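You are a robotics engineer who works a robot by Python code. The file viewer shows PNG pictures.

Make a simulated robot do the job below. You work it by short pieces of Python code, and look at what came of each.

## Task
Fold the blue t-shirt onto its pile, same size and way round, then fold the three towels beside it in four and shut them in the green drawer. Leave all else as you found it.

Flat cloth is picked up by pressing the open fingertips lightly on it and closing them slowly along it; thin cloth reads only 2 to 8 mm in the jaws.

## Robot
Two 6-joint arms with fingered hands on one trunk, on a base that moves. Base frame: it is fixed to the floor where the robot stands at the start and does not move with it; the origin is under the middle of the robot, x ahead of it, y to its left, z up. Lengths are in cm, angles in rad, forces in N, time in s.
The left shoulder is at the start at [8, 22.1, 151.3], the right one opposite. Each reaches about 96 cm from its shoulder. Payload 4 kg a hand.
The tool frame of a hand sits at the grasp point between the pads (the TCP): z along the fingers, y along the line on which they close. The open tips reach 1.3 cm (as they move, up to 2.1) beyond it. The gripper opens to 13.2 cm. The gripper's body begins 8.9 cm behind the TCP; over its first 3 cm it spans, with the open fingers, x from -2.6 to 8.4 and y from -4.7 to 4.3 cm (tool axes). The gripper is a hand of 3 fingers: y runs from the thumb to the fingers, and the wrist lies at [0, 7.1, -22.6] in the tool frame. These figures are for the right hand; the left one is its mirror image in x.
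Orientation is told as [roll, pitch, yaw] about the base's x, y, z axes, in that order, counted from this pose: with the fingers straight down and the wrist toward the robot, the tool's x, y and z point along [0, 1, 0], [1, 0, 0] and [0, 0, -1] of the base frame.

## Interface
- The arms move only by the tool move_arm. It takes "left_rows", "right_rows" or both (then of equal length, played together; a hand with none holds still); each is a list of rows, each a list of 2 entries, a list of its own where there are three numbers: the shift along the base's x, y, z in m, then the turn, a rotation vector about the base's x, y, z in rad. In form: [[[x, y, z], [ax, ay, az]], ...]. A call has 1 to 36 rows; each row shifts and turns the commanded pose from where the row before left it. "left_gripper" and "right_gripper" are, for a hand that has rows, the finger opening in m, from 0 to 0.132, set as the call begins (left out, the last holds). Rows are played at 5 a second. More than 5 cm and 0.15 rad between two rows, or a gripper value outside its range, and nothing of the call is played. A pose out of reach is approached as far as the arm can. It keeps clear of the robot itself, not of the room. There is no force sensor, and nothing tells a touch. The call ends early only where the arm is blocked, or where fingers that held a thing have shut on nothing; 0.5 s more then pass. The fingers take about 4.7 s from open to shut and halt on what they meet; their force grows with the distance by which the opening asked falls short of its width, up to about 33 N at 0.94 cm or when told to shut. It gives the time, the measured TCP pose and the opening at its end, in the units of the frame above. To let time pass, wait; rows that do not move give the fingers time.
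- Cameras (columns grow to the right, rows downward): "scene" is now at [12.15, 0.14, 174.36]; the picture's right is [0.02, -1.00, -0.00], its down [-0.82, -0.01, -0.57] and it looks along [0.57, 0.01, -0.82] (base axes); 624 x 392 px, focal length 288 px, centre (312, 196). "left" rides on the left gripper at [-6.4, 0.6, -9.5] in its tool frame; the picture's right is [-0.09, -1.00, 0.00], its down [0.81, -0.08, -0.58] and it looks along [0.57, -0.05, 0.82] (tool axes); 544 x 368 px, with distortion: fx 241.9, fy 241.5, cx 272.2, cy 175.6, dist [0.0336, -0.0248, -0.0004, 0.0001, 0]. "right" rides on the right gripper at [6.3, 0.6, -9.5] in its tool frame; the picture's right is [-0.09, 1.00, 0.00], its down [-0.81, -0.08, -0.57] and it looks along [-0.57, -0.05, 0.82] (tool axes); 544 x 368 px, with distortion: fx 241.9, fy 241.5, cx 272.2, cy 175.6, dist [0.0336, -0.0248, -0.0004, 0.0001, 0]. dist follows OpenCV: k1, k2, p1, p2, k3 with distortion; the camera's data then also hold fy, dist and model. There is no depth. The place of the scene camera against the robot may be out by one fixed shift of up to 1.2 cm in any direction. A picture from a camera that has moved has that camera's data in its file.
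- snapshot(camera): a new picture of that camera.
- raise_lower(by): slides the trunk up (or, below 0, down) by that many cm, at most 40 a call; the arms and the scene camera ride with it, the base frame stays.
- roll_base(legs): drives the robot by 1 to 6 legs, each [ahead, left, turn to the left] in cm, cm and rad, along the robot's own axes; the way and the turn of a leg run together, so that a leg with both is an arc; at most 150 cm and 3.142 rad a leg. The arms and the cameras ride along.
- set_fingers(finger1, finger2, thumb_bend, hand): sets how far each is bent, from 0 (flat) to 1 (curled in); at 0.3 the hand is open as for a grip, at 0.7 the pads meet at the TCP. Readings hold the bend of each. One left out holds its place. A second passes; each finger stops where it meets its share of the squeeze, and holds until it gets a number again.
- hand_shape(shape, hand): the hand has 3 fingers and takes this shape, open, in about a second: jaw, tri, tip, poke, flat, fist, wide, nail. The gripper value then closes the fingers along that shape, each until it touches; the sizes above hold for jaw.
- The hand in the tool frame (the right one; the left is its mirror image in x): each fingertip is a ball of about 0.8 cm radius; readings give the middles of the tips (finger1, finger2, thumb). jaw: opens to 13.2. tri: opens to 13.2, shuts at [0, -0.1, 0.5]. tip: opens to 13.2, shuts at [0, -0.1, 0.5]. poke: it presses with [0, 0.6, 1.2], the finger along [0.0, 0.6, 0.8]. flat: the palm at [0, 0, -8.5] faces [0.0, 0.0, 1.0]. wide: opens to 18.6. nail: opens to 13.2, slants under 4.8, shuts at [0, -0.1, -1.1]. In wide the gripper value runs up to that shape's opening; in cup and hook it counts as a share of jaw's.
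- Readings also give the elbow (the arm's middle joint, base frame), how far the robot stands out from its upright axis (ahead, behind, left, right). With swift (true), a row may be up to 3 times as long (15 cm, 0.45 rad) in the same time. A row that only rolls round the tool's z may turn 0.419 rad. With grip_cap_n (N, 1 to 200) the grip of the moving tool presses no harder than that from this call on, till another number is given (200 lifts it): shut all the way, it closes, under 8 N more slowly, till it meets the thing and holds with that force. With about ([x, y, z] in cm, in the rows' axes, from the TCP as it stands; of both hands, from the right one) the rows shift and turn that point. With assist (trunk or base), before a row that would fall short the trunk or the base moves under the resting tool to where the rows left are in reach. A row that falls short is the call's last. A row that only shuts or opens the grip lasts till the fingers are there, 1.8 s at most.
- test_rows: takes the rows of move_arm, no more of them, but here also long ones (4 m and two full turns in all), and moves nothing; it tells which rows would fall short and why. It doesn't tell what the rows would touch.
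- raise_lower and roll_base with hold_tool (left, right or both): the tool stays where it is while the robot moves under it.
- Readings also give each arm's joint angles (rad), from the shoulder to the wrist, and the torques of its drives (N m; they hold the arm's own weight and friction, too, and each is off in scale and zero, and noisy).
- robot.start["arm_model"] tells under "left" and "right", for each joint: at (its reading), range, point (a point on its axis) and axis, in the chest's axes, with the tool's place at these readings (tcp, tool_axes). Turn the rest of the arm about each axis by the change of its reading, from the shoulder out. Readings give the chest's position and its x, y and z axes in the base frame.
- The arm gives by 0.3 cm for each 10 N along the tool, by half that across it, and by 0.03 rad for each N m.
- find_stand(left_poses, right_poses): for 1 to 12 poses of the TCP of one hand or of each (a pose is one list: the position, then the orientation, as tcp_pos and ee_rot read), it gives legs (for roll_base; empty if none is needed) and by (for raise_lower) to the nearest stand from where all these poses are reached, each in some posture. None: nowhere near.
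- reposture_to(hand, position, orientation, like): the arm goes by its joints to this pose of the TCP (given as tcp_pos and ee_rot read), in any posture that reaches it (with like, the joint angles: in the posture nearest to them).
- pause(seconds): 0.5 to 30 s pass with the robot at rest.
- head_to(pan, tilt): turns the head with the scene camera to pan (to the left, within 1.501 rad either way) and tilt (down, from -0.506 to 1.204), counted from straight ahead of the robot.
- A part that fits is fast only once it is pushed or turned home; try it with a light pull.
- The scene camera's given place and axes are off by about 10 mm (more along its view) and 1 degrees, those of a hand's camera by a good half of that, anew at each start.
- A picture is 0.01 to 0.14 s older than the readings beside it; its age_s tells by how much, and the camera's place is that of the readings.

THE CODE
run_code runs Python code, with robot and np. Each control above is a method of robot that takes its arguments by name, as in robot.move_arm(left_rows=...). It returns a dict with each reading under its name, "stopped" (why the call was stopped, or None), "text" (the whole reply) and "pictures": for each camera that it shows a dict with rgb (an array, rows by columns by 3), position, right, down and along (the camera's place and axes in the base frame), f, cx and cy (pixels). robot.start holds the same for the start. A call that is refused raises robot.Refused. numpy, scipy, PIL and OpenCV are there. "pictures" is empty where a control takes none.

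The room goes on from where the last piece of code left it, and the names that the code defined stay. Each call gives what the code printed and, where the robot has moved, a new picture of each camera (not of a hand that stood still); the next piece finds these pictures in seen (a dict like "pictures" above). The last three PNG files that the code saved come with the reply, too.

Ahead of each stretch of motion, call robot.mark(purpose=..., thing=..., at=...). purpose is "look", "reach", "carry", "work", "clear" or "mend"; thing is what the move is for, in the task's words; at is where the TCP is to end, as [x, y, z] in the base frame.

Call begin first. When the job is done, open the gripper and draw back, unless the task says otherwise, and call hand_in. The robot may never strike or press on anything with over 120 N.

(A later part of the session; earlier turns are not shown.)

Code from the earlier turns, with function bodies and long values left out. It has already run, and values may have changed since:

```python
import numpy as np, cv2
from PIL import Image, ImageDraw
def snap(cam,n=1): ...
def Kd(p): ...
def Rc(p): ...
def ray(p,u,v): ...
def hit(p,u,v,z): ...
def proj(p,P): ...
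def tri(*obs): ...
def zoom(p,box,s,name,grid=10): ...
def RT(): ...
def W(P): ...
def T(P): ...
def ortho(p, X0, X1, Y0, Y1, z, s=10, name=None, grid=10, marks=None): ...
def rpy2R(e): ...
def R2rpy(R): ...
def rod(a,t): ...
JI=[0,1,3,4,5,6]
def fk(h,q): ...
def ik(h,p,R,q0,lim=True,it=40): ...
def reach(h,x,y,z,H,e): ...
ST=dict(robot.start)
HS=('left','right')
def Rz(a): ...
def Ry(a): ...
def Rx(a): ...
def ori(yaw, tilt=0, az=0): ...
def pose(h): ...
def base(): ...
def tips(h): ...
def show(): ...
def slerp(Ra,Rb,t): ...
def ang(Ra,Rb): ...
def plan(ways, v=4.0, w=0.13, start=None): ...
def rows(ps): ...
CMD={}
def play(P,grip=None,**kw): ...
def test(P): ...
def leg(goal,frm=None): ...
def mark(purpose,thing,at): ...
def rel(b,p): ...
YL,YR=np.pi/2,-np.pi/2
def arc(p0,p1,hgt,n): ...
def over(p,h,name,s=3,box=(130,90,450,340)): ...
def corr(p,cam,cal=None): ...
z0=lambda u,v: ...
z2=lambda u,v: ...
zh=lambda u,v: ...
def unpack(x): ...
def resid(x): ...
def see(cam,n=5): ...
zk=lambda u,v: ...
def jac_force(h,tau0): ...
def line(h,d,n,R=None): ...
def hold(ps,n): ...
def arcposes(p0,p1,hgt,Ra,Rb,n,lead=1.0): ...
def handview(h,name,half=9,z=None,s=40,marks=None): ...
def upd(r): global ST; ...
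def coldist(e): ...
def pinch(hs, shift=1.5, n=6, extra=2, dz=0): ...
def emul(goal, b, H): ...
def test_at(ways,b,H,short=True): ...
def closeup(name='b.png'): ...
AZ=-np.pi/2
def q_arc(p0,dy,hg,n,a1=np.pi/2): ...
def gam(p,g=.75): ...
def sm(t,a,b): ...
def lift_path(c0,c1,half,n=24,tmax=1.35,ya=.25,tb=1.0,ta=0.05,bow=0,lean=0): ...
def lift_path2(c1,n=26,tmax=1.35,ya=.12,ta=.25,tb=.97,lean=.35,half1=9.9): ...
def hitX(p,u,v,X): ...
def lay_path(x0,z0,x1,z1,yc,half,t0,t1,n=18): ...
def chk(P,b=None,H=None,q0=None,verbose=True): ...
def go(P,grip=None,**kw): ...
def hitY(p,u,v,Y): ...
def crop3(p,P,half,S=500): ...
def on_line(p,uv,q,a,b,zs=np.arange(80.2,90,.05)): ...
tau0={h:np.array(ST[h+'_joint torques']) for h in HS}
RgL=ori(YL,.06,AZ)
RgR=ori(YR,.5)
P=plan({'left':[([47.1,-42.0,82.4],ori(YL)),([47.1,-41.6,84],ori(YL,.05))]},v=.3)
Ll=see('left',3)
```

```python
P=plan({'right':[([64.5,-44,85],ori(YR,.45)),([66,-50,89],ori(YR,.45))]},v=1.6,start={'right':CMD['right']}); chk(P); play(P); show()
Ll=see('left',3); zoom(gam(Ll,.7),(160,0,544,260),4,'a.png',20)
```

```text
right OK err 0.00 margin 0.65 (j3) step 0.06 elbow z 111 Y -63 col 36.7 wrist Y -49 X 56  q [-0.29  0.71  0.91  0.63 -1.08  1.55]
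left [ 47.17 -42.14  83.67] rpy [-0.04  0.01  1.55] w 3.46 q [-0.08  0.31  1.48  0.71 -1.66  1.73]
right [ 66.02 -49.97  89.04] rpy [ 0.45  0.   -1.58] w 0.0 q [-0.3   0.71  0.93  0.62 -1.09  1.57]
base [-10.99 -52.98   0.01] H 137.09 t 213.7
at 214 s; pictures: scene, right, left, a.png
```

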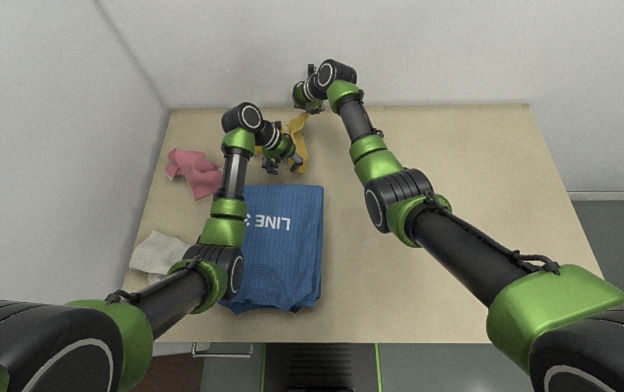

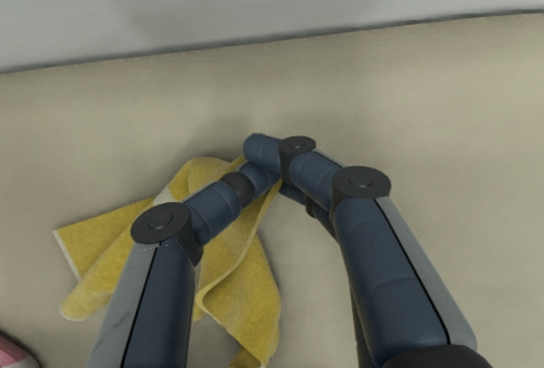

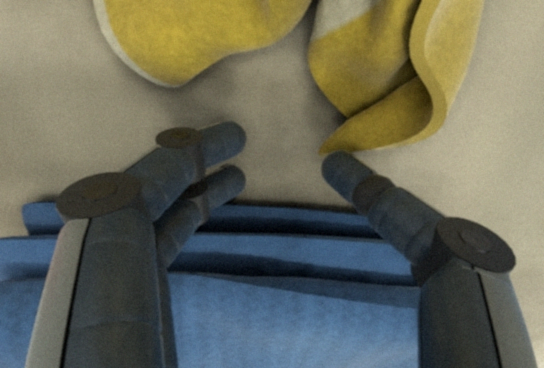

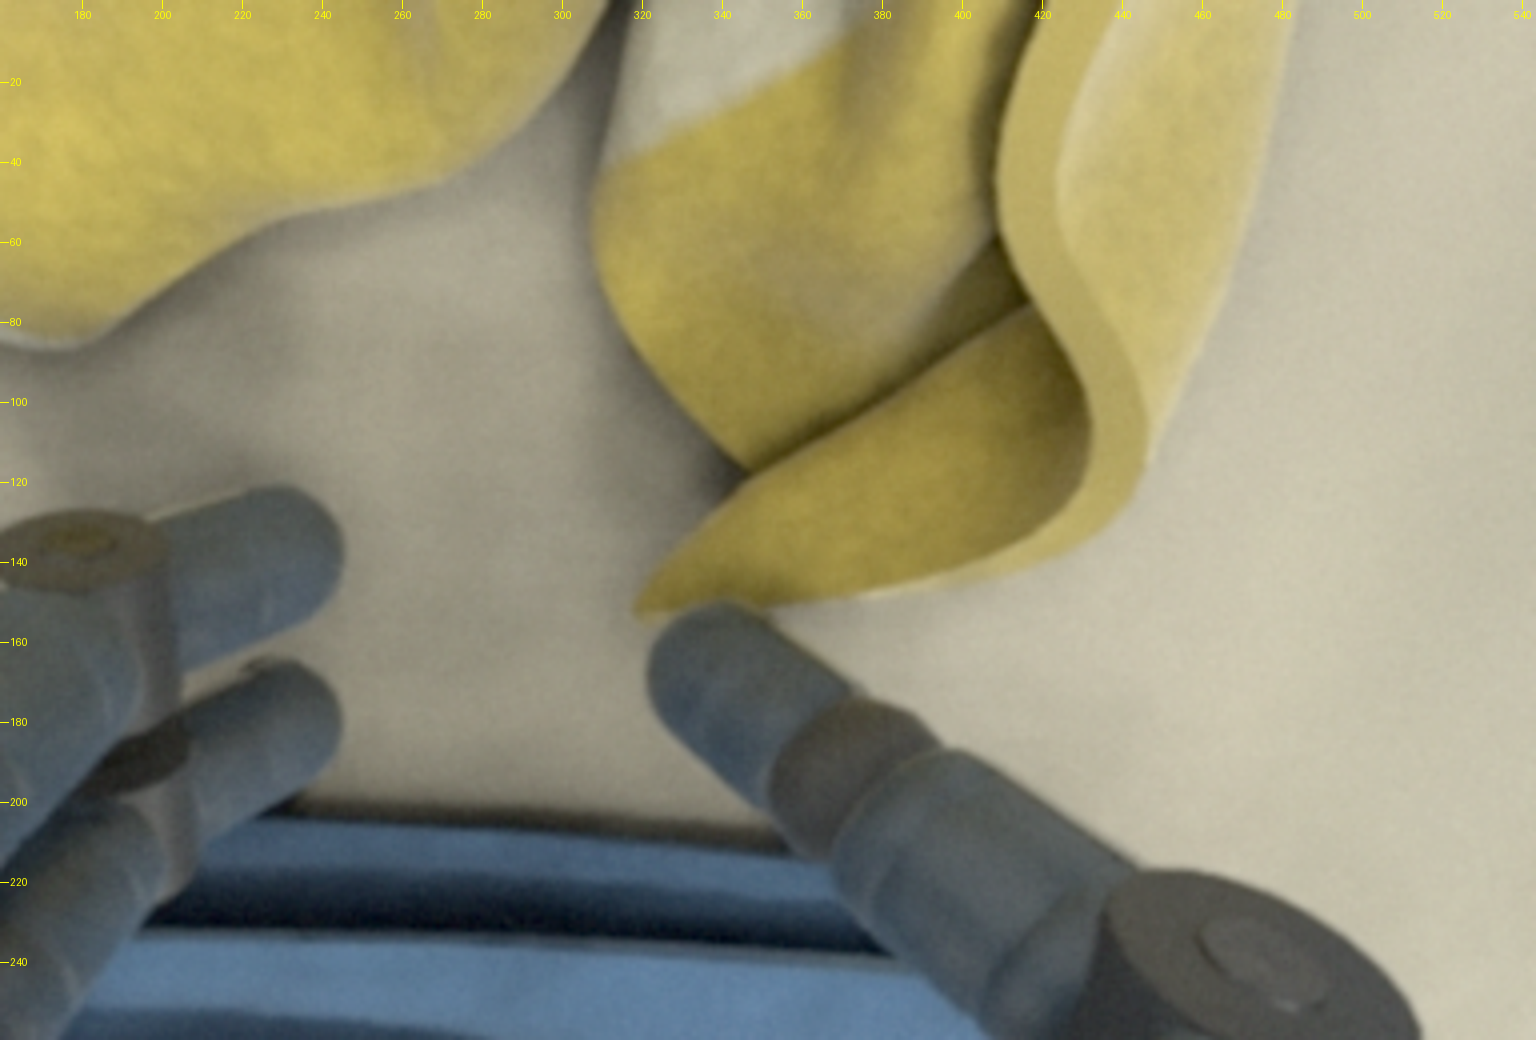

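```python
CS=see('scene',4); Rr=see('right',2)
ortho(gam(Ll,.7),42,56,-53,-39,80.8,50,'a.png',1,marks=list(tips('left')))
Pt=[48.5,-46,81.5]
Image.fromarray(np.hstack([crop3(p,Pt,7) for p in (CS,gam(Rr,.8))])).save('b.png')
```

```text
at 214 s; pictures: a.png, b.png
```

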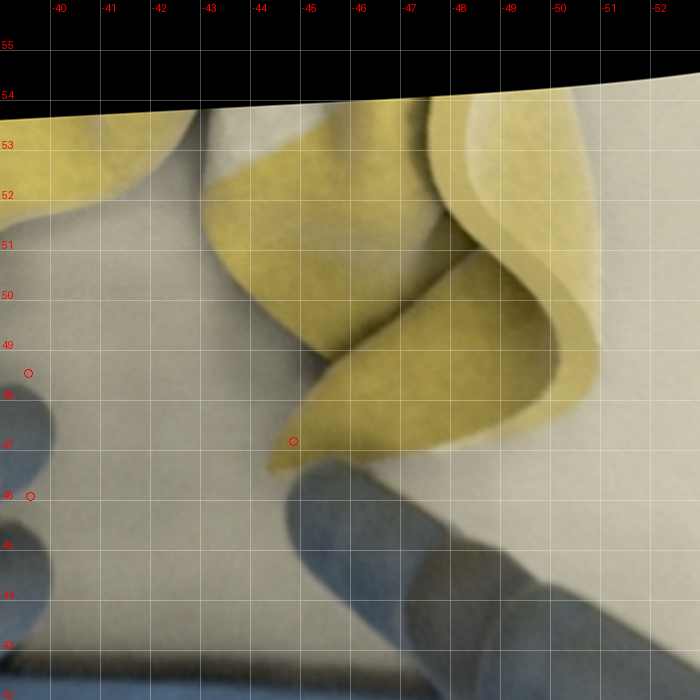

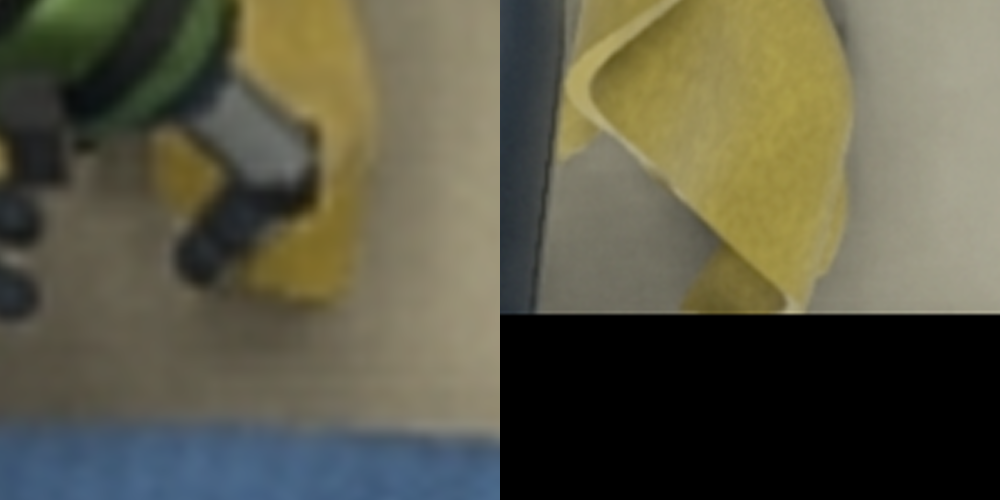

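```python
tau0={h:np.array(ST[h+'_joint torques']) for h in HS}
RgL=ori(1.9,.05,1.9-np.pi)
P=plan({'left':[([47.5,-45.3,83.6],RgL),([47.5,-45.3,81.55],RgL)]},v=[1.5,.7],w=.1)
go(P,{'left':3.2}); print(tips('left'),jac_force('left',tau0['left'])); closeup('a.png')
pinch(['left'],1.55,n=7,extra=1); show(); print(ST['left_fingertips']); closeup()
```

```text
left OK err 0.01 margin 0.35 (j5) step 0.09 elbow z 102 Y -32 col 27.6 wrist Y -35 X 46  q [-0.14  0.28  1.44  0.67 -1.38  2.03]
[[ 47.89 -42.65  81.22]
 [ 45.61 -43.46  81.23]
 [ 48.28 -47.6   81.65]] [-0.56 -0.43  7.15]
left [ 48.03 -46.8   81.52] rpy [0.   0.05 1.9 ] w 0.0 q [-0.17  0.29  1.44  0.66 -1.36  2.05]
right [ 66.09 -50.01  89.03] rpy [ 0.45  0.   -1.58] w 0.0 q [-0.3   0.71  0.93  0.62 -1.09  1.57]
base [-10.99 -52.97   0.01] H 137.07 t 218.8
[[-1.2, -0.15, 0.17], [1.16, -0.2, 0.16], [0.02, 0.05, -0.21]]
at 221 s; pictures: scene, left, a.png, b.png
```

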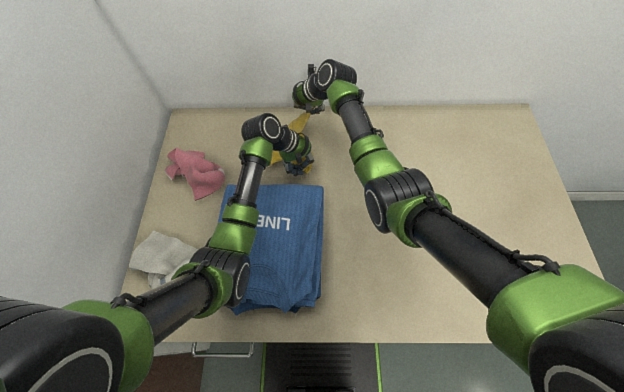

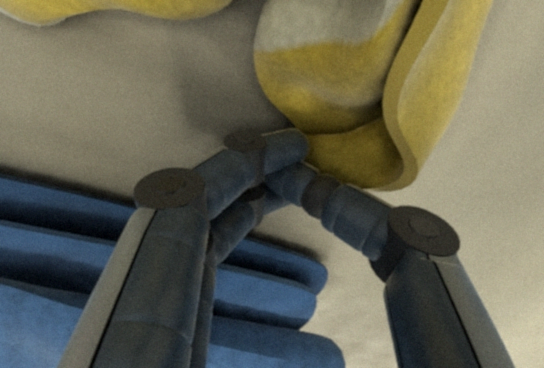

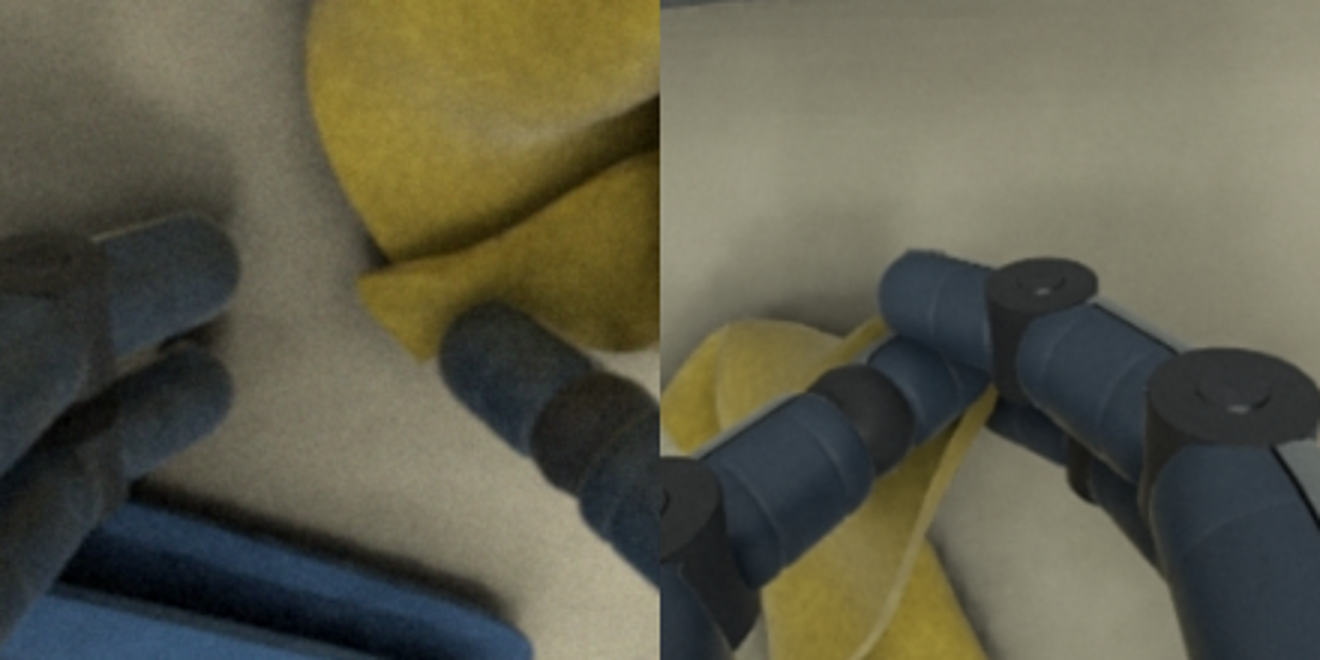

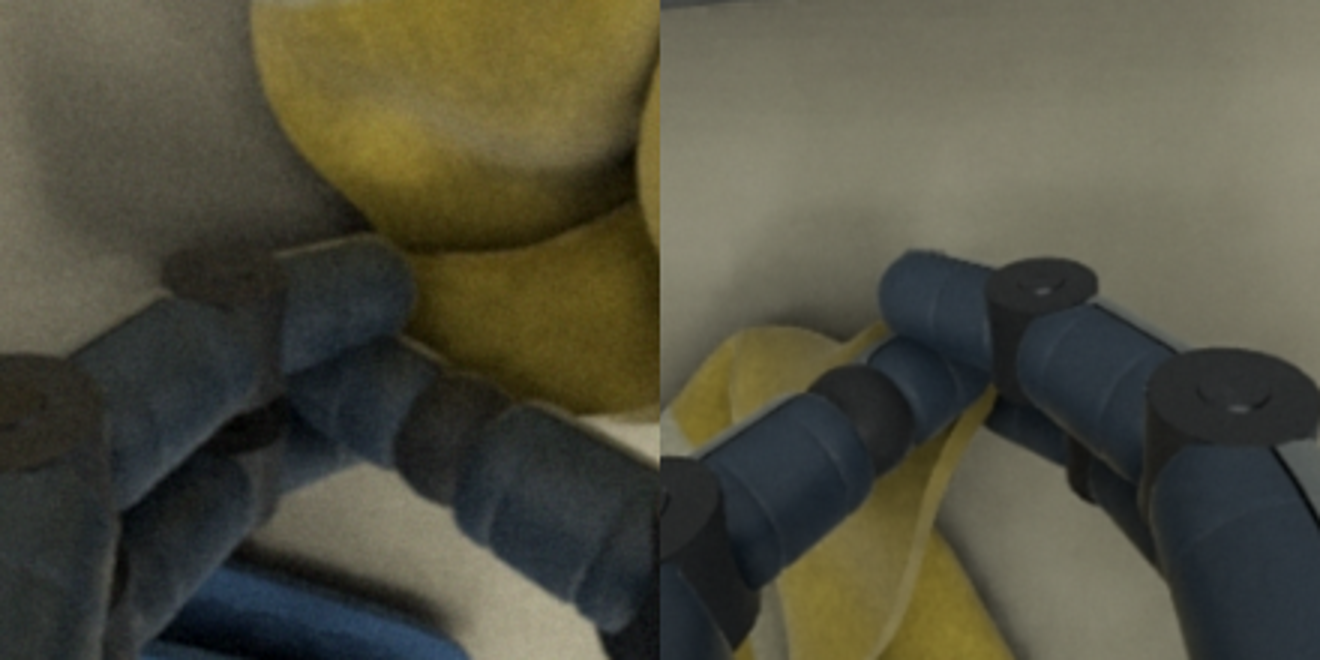

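```python
play({'left':line('left',[0,.5,2.8],3)}); show(); print(ST['left_fingertips'])
Ll=see('left',2); zoom(gam(Ll,.7),(160,0,544,260),4,'a.png',20)
```

```text
left [ 47.99 -46.27  84.25] rpy [0.   0.05 1.9 ] w 0.0 q [-0.16  0.3   1.51  0.65 -1.43  2.09]
right [ 66.03 -49.99  89.05] rpy [ 0.45  0.   -1.58] w 0.0 q [-0.3   0.71  0.93  0.62 -1.09  1.57]
base [-10.99 -52.98   0.01] H 137.09 t 226.1
[[-1.2, -0.15, 0.17], [1.16, -0.2, 0.16], [0.02, 0.05, -0.21]]
at 228 s; pictures: scene, left, a.png
```

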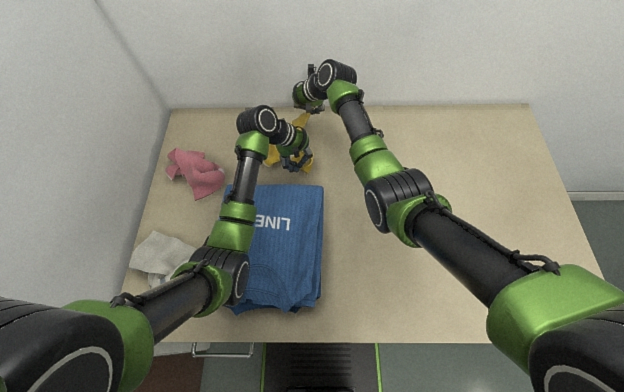

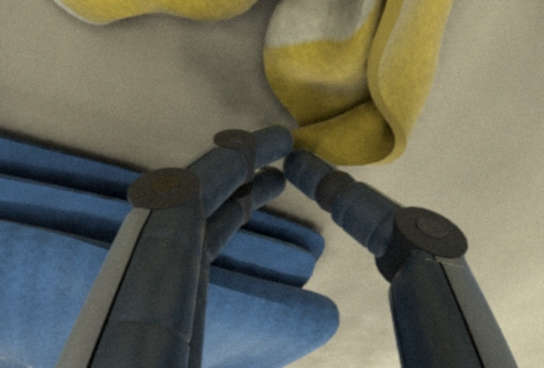

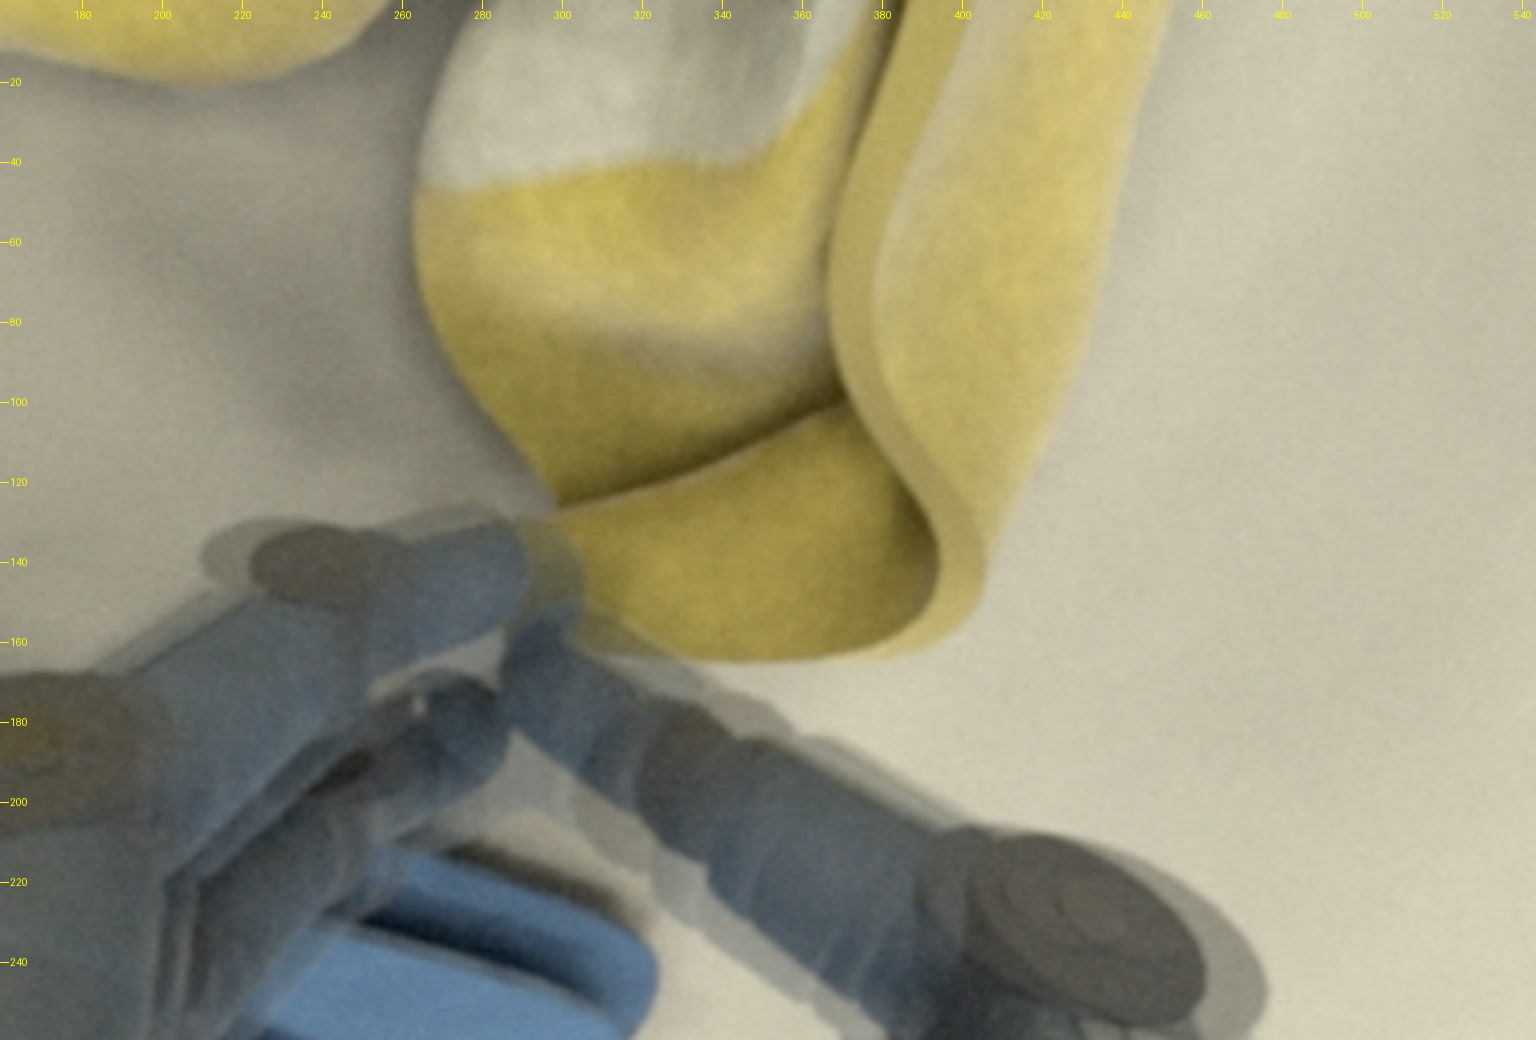

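```python
mark('carry','yellow towel',[50,-85,98])
P=plan({'left':[([46,-45,90],ori(1.9,.1)),([45,-46,94],ori(1.9,.3)),([45,-54,94],ori(1.9,.35))],'right':[([64,-58,92],ori(-1.9,.4)),([58,-72,95],ori(-2.4,.25)),([52,-85,98],ori(-2.9,.1))]},v=3)
go(P,{'left':4.5}); show()
Ll=see('left',2);Rr=see('right',2);CS=see('scene',3); zoom(gam(CS),(250,60,450,230),7,'a.png',10)
```

```text
left OK err 0.02 margin 0.48 (j5) step 0.10 elbow z 101 Y -33 col 22.5 wrist Y -38 X 45  q [-0.41  0.17  1.92  0.4  -1.31  2.24]
  right OK err 0.01 margin 0.28 (j6) step 0.14 elbow z 103 Y -67 col 31.8 wrist Y -57 X 56  q [ 0.26  0.37  1.8   0.33 -1.44  2.72]
left [ 45.03 -53.99  94.07] rpy [-0.33  0.1   1.88] w 4.63 q [-0.41  0.16  1.93  0.39 -1.32  2.24]
right [ 51.99 -84.97  98.  ] rpy [ 0.02  0.11 -2.9 ] w 0.0 q [ 0.25  0.36  1.82  0.33 -1.44  2.72]
base [-10.99 -52.98   0.01] H 137.09 t 234.5
at 235 s; pictures: scene, right, left, a.png
```

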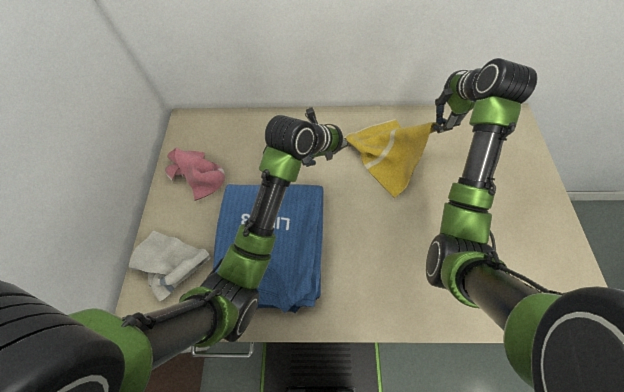

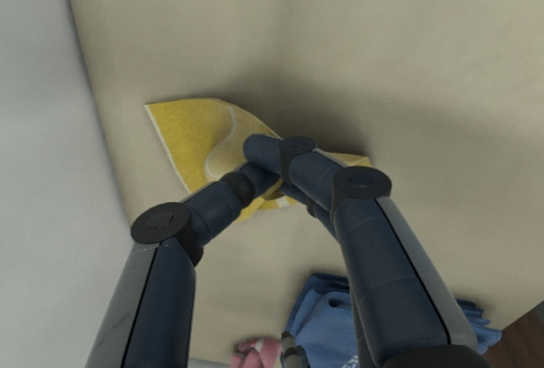

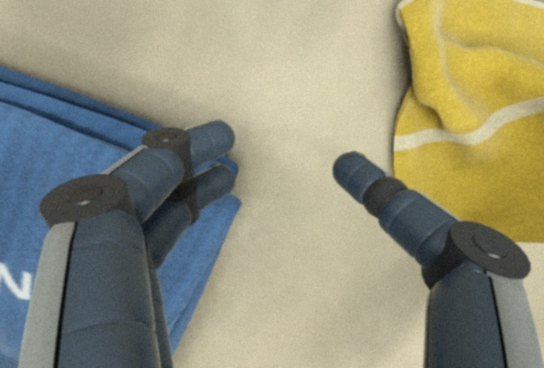

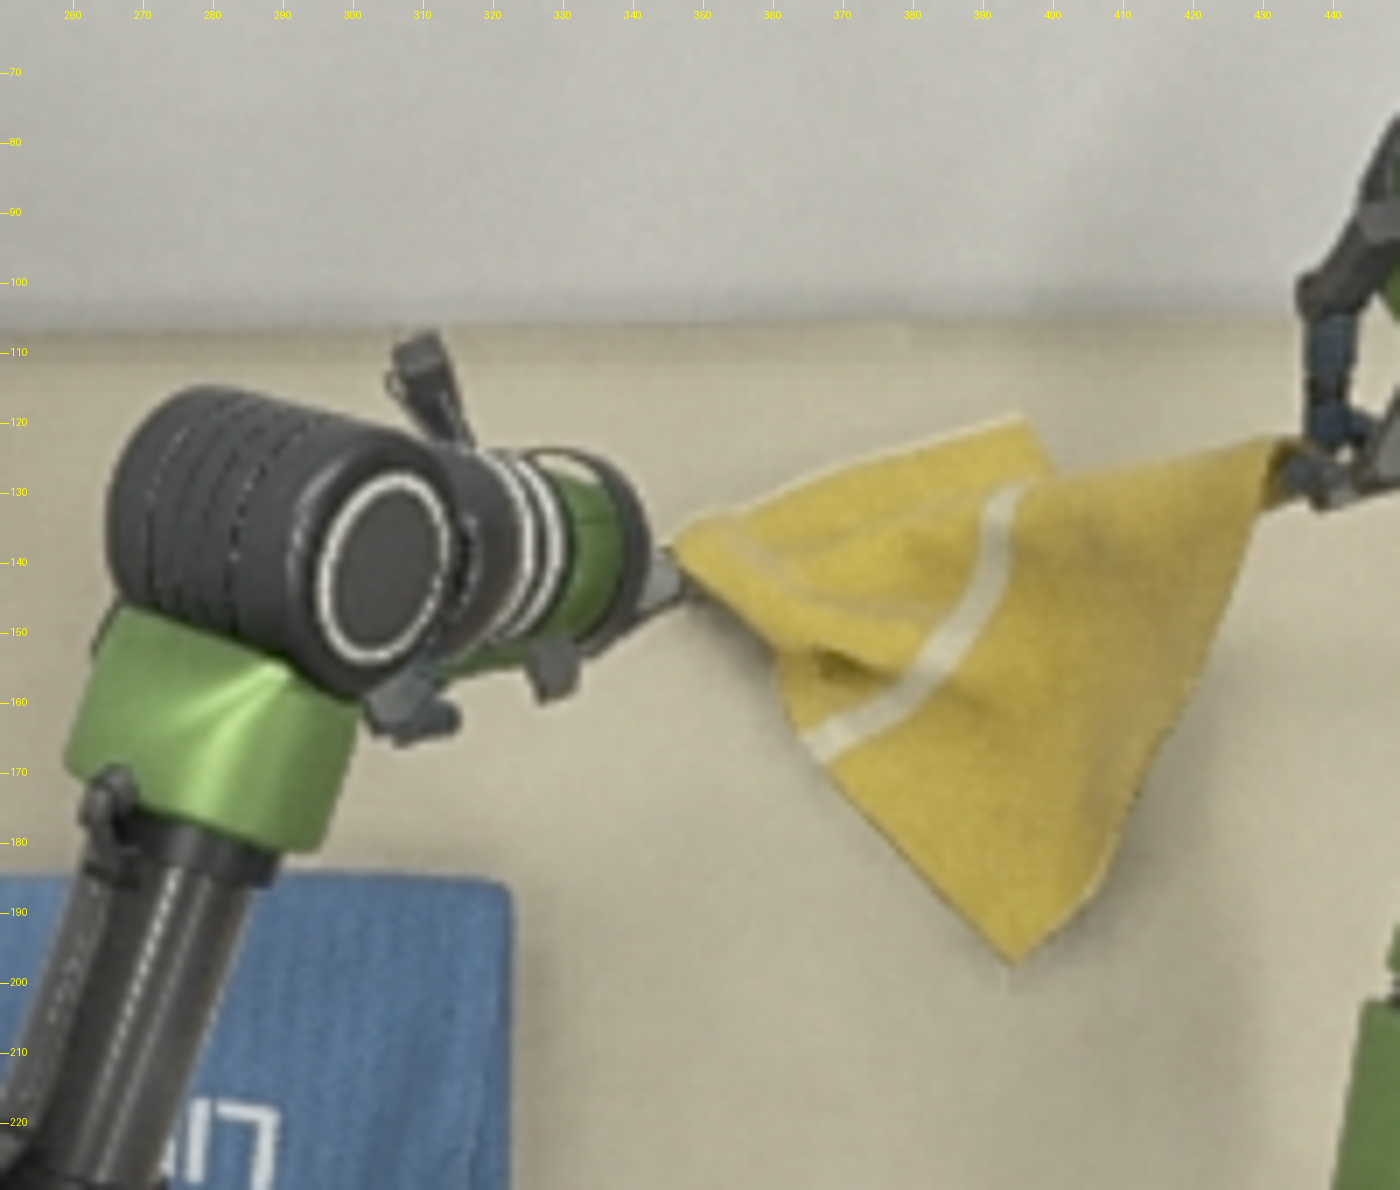

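```python
ortho(gam(CS),25,75,-105,-50,80.6,20,'a.png',5)
for uv in ((394.5,197),(406,187),(366,168),(346,137),(395.5,118.5)): print(T(hit(CS,*uv,80.6)))
```

```text
[ 38.66 -75.72  80.6 ]
[ 42.01 -79.6   80.6 ]
[ 48.88 -68.03  80.6 ]
[ 61.03 -62.32  80.6 ]
[ 68.65 -79.69  80.6 ]
at 235 s; pictures: a.png
```

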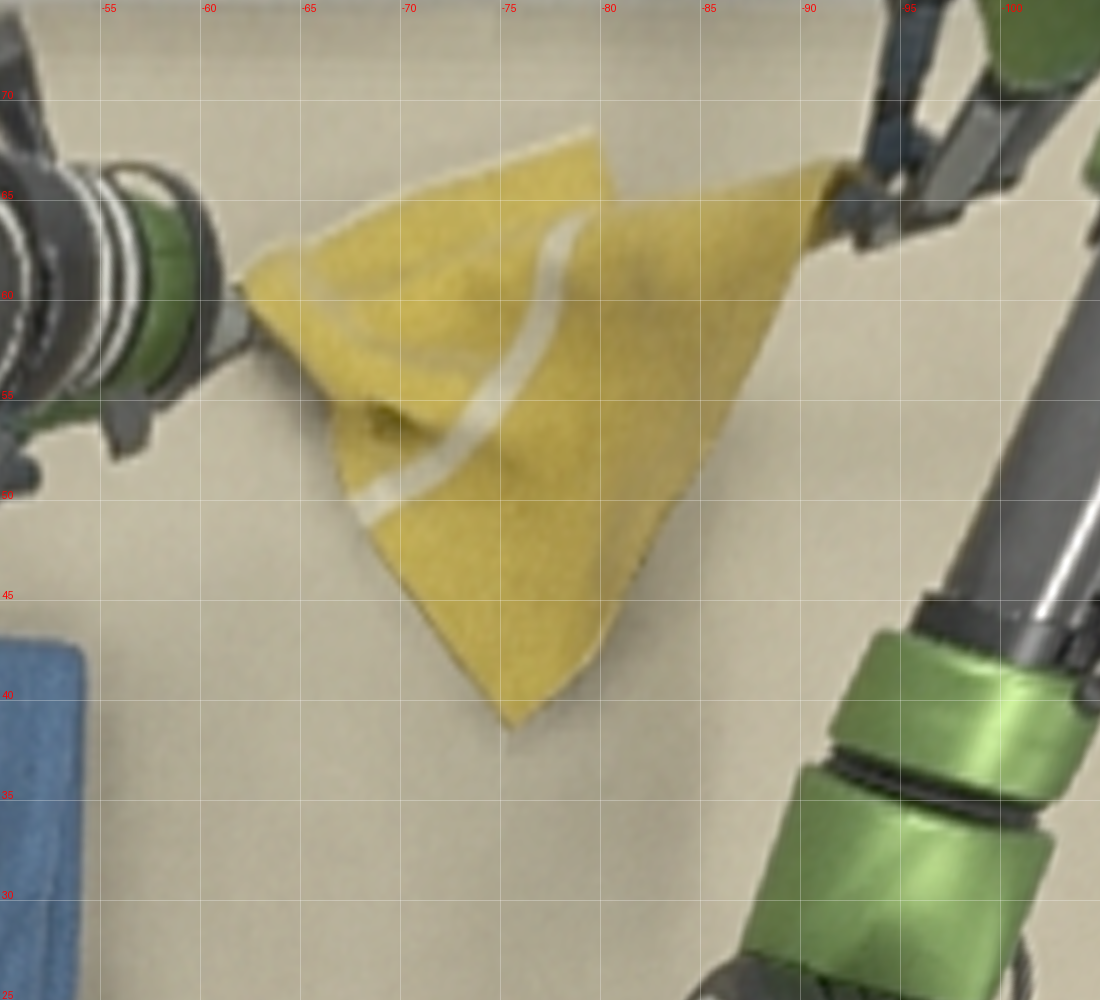

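```python
B=np.array([38.6,-75.7]); u=np.array([.8,.6]); v=np.array([.62,-.78]); yawL=.64
g=B+2.3*v+(.8+2.8)*u; print(g)
ways={'left':[([43,-64,92],ori(1.3,.25)),([*g,84.5],ori(yawL))],'right':[([53,-90,94],ori(-2.8,.15)),([53.3,-94,89],ori(-2.6,.15))]}
qn={h:np.array(ST[h+'_joint angles'])[JI] for h in HS}
for b,H in (([-11,-72,0],137.1),([-13,-72,0],137.1)):
    chk({'left':ways['left']+[([*g,81.6],ori(yawL))],'right':ways['right']},b,H,qn)
mark('reach','yellow towel',[*g,81.8])
upd(robot.roll_base(legs=[leg([-13,-71,0])],hold_tool='both')); show()
P=plan(ways,v=3); go(P,{'left':4}); show()
handview('left','a.png',z=80.7);
```

```text
[ 42.91 -75.33]
  left NOT OK err 0.36 margin 0.00 (j5) step 0.67 elbow z 101 Y -52 col 24.8 wrist Y -57 X 48 [1] q [-0.39  0.51  1.12  0.64 -1.95  1.17]
  right OK err 0.00 margin 0.16 (j6) step 0.35 elbow z 102 Y -94 col 28.4 wrist Y -92 X 44  q [ 0.08  0.27  1.65  0.42 -1.2   2.49]
  left OK err 0.02 margin 0.01 (j5) step 0.70 elbow z 102 Y -52 col 26.4 wrist Y -57 X 48  q [-0.38  0.57  1.01  0.62 -1.92  1.13]
  right OK err 0.00 margin 0.17 (j6) step 0.35 elbow z 103 Y -94 col 30.0 wrist Y -92 X 44  q [ 0.07  0.32  1.58  0.42 -1.18  2.49]
  !! cut short: leg 1
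left [ 45.03 -53.85  94.13] rpy [-0.33  0.1   1.88] w 4.63 q [-0.03  0.12  1.99  0.63 -1.5   1.96]
right [ 52.02 -84.81  97.98] rpy [ 0.03  0.11 -2.9 ] w 0.0 q [-0.08  0.37  1.8   0.1  -1.37  2.99]
base [-12.84 -68.26  -0.01] H 137.09 t 238.4
  left OK err 0.00 margin 0.07 (j5) step 0.17 elbow z 100 Y -46 col 23.2 wrist Y -47 X 48  q [-0.43  0.6   1.04  0.65 -1.94  1.22]
  right OK err 0.01 margin 0.01 (j6) step 0.06 elbow z 103 Y -89 col 30.4 wrist Y -86 X 44  q [ 0.14  0.34  1.56  0.47 -1.21  2.42]
left [ 42.93 -75.39  84.46] rpy [ 0.   -0.    0.64] w 3.89 q [-0.44  0.6   1.05  0.65 -1.94  1.23]
right [ 53.26 -94.15  89.01] rpy [ 0.07  0.13 -2.6 ] w 0.0 q [ 0.15  0.32  1.59  0.48 -1.22  2.41]
base [-12.84 -68.26  -0.01] H 137.09 t 241.2
at 241 s; pictures: scene, right, left, a.png
```

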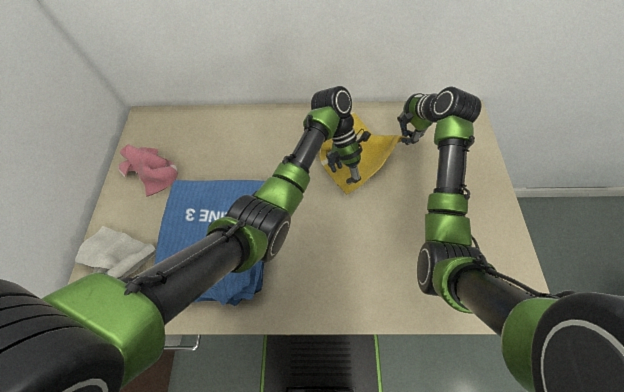

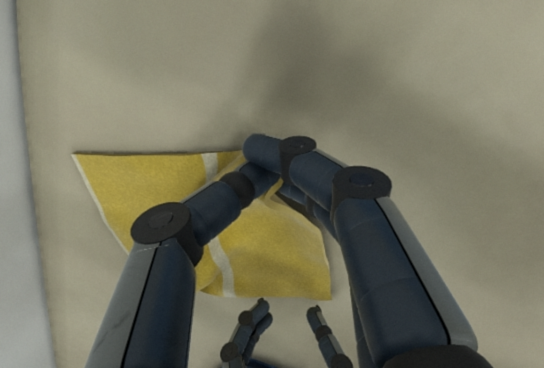

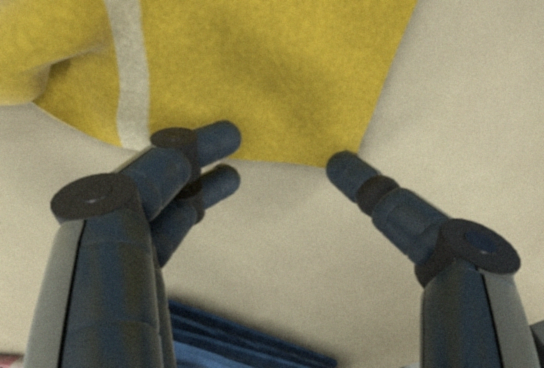

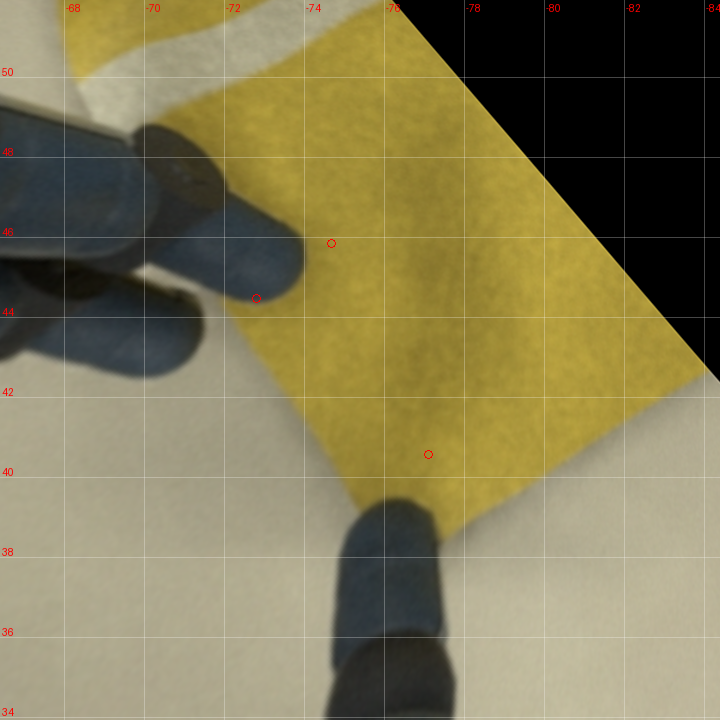

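```python
tau0={h:np.array(ST[h+'_joint torques']) for h in HS}
P=plan({'left':[([42.0,-76.3,83],ori(.62)),([42.0,-76.3,81.55],ori(.62))]},v=[1.2,.6]); go(P); print(pose('left')[0],jac_force('left',tau0['left'])); closeup('a.png')
pinch(['left'],-1.8,n=8,extra=1); show(); print(ST['left_fingertips']); closeup()
```

```text
left OK err 0.01 margin 0.07 (j5) step 0.02 elbow z 108 Y -57 col 34.2 wrist Y -71 X 48  q [-0.45  0.6   0.95  0.63 -1.87  1.17]
[ 42.03 -76.3   81.76] [-0.35 -0.2   2.92]
left [ 43.55 -75.31  81.81] rpy [-0.    0.    0.62] w 0.0 q [-0.43  0.63  0.92  0.63 -1.87  1.14]
right [ 53.26 -94.13  89.  ] rpy [ 0.07  0.13 -2.6 ] w 0.0 q [ 0.15  0.33  1.58  0.48 -1.22  2.41]
base [-12.84 -68.25  -0.01] H 137.09 t 245.0
[[-1.14, 0.38, 0.59], [1.22, 0.48, 0.59], [-0.01, -1.24, 0.49]]
at 245 s; pictures: scene, left, a.png, b.png
```

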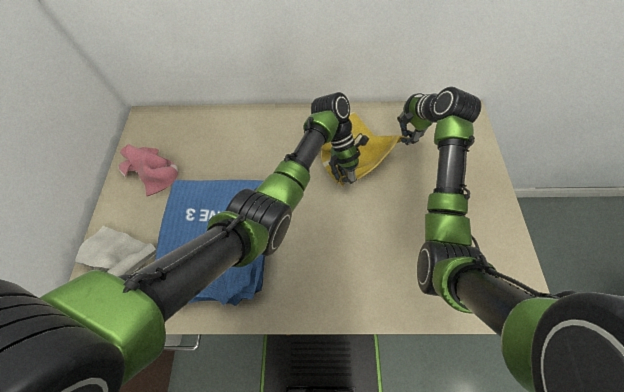

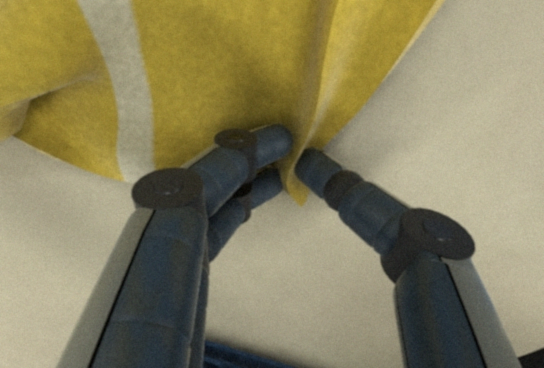

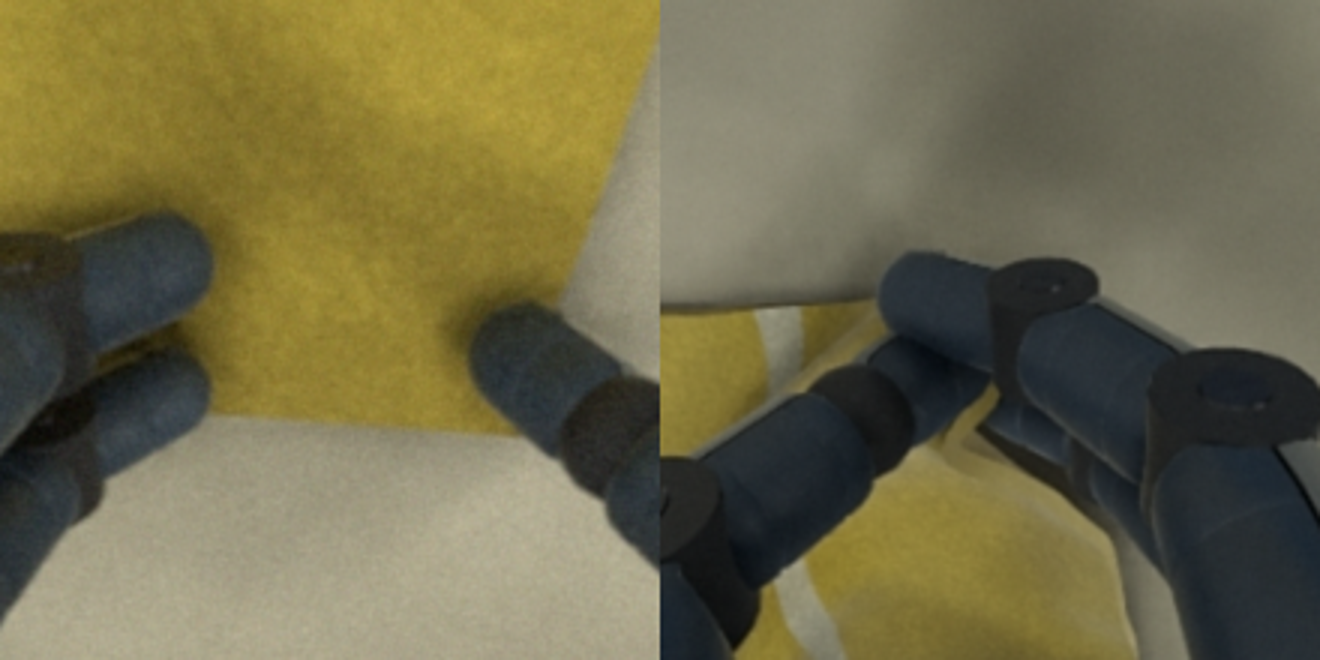

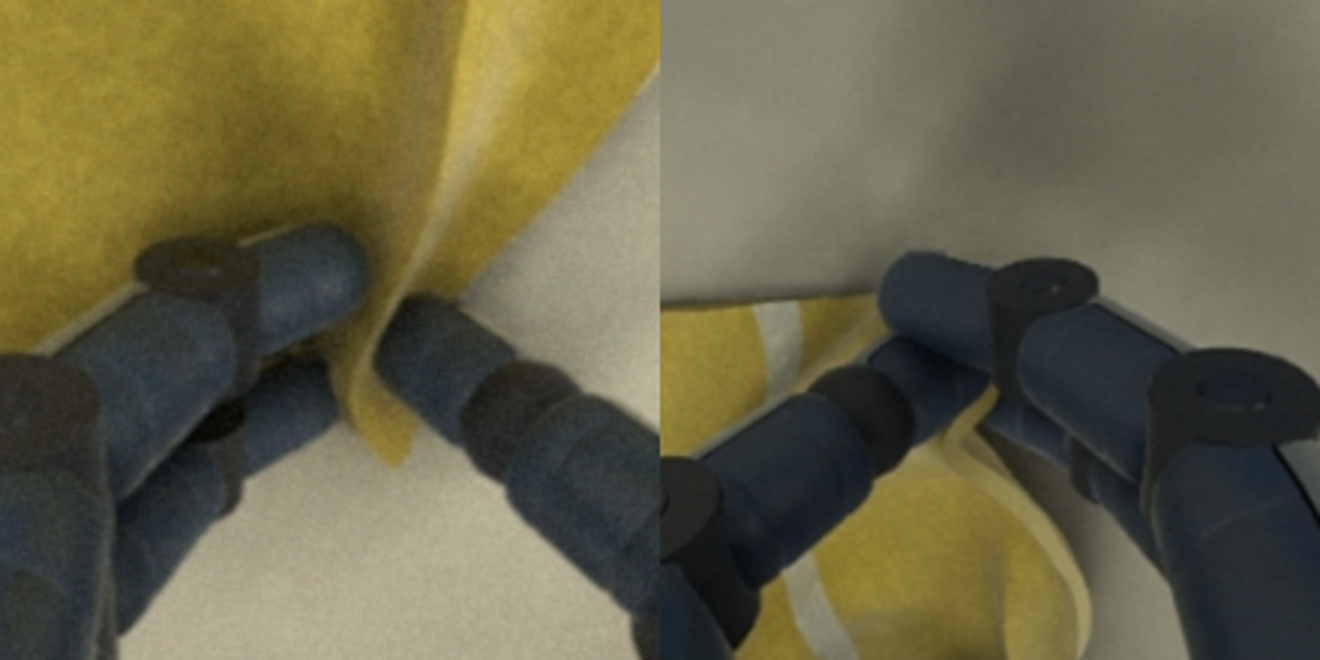

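```python
mark('work','yellow towel',[42,-68,111])
ways={'left':[([44,-74,89],ori(.5,.45)),([44,-70.5,100],ori(.2,1.0)),([43,-68.3,111],ori(0,1.35))],'right':[([51,-94,93],ori(-2.65,.2)),([47,-92.5,101],ori(-2.8,.3)),([43,-91.3,111],ori(-2.9,.35))]}
P=plan(ways,v=3.2); go(P); show()
CS=see('scene',2); zoom(gam(CS),(270,60,470,230),7,'a.png',10)
```

```text
left OK err 0.01 margin 0.08 (j5) step 0.22 elbow z 101 Y -52 col 19.9 wrist Y -68 X 49  q [-0.67  0.14  2.25 -0.4  -1.83  0.46]
  right OK err 0.02 margin 0.08 (j6) step 0.07 elbow z 101 Y -91 col 25.9 wrist Y -93 X 44  q [ 0.07  0.27  2.35  0.22 -1.59  2.92]
left [ 42.9  -68.27 110.8 ] rpy [-0.   -1.35  0.01] w 0.0 q [-0.68  0.13  2.25 -0.41 -1.83  0.47]
right [ 43.02 -91.36 110.98] rpy [ 0.08  0.33 -2.88] w 0.0 q [ 0.08  0.27  2.36  0.23 -1.61  2.92]
base [-12.84 -68.25  -0.01] H 137.09 t 248.4
at 250 s; pictures: scene, right, left, a.png
```

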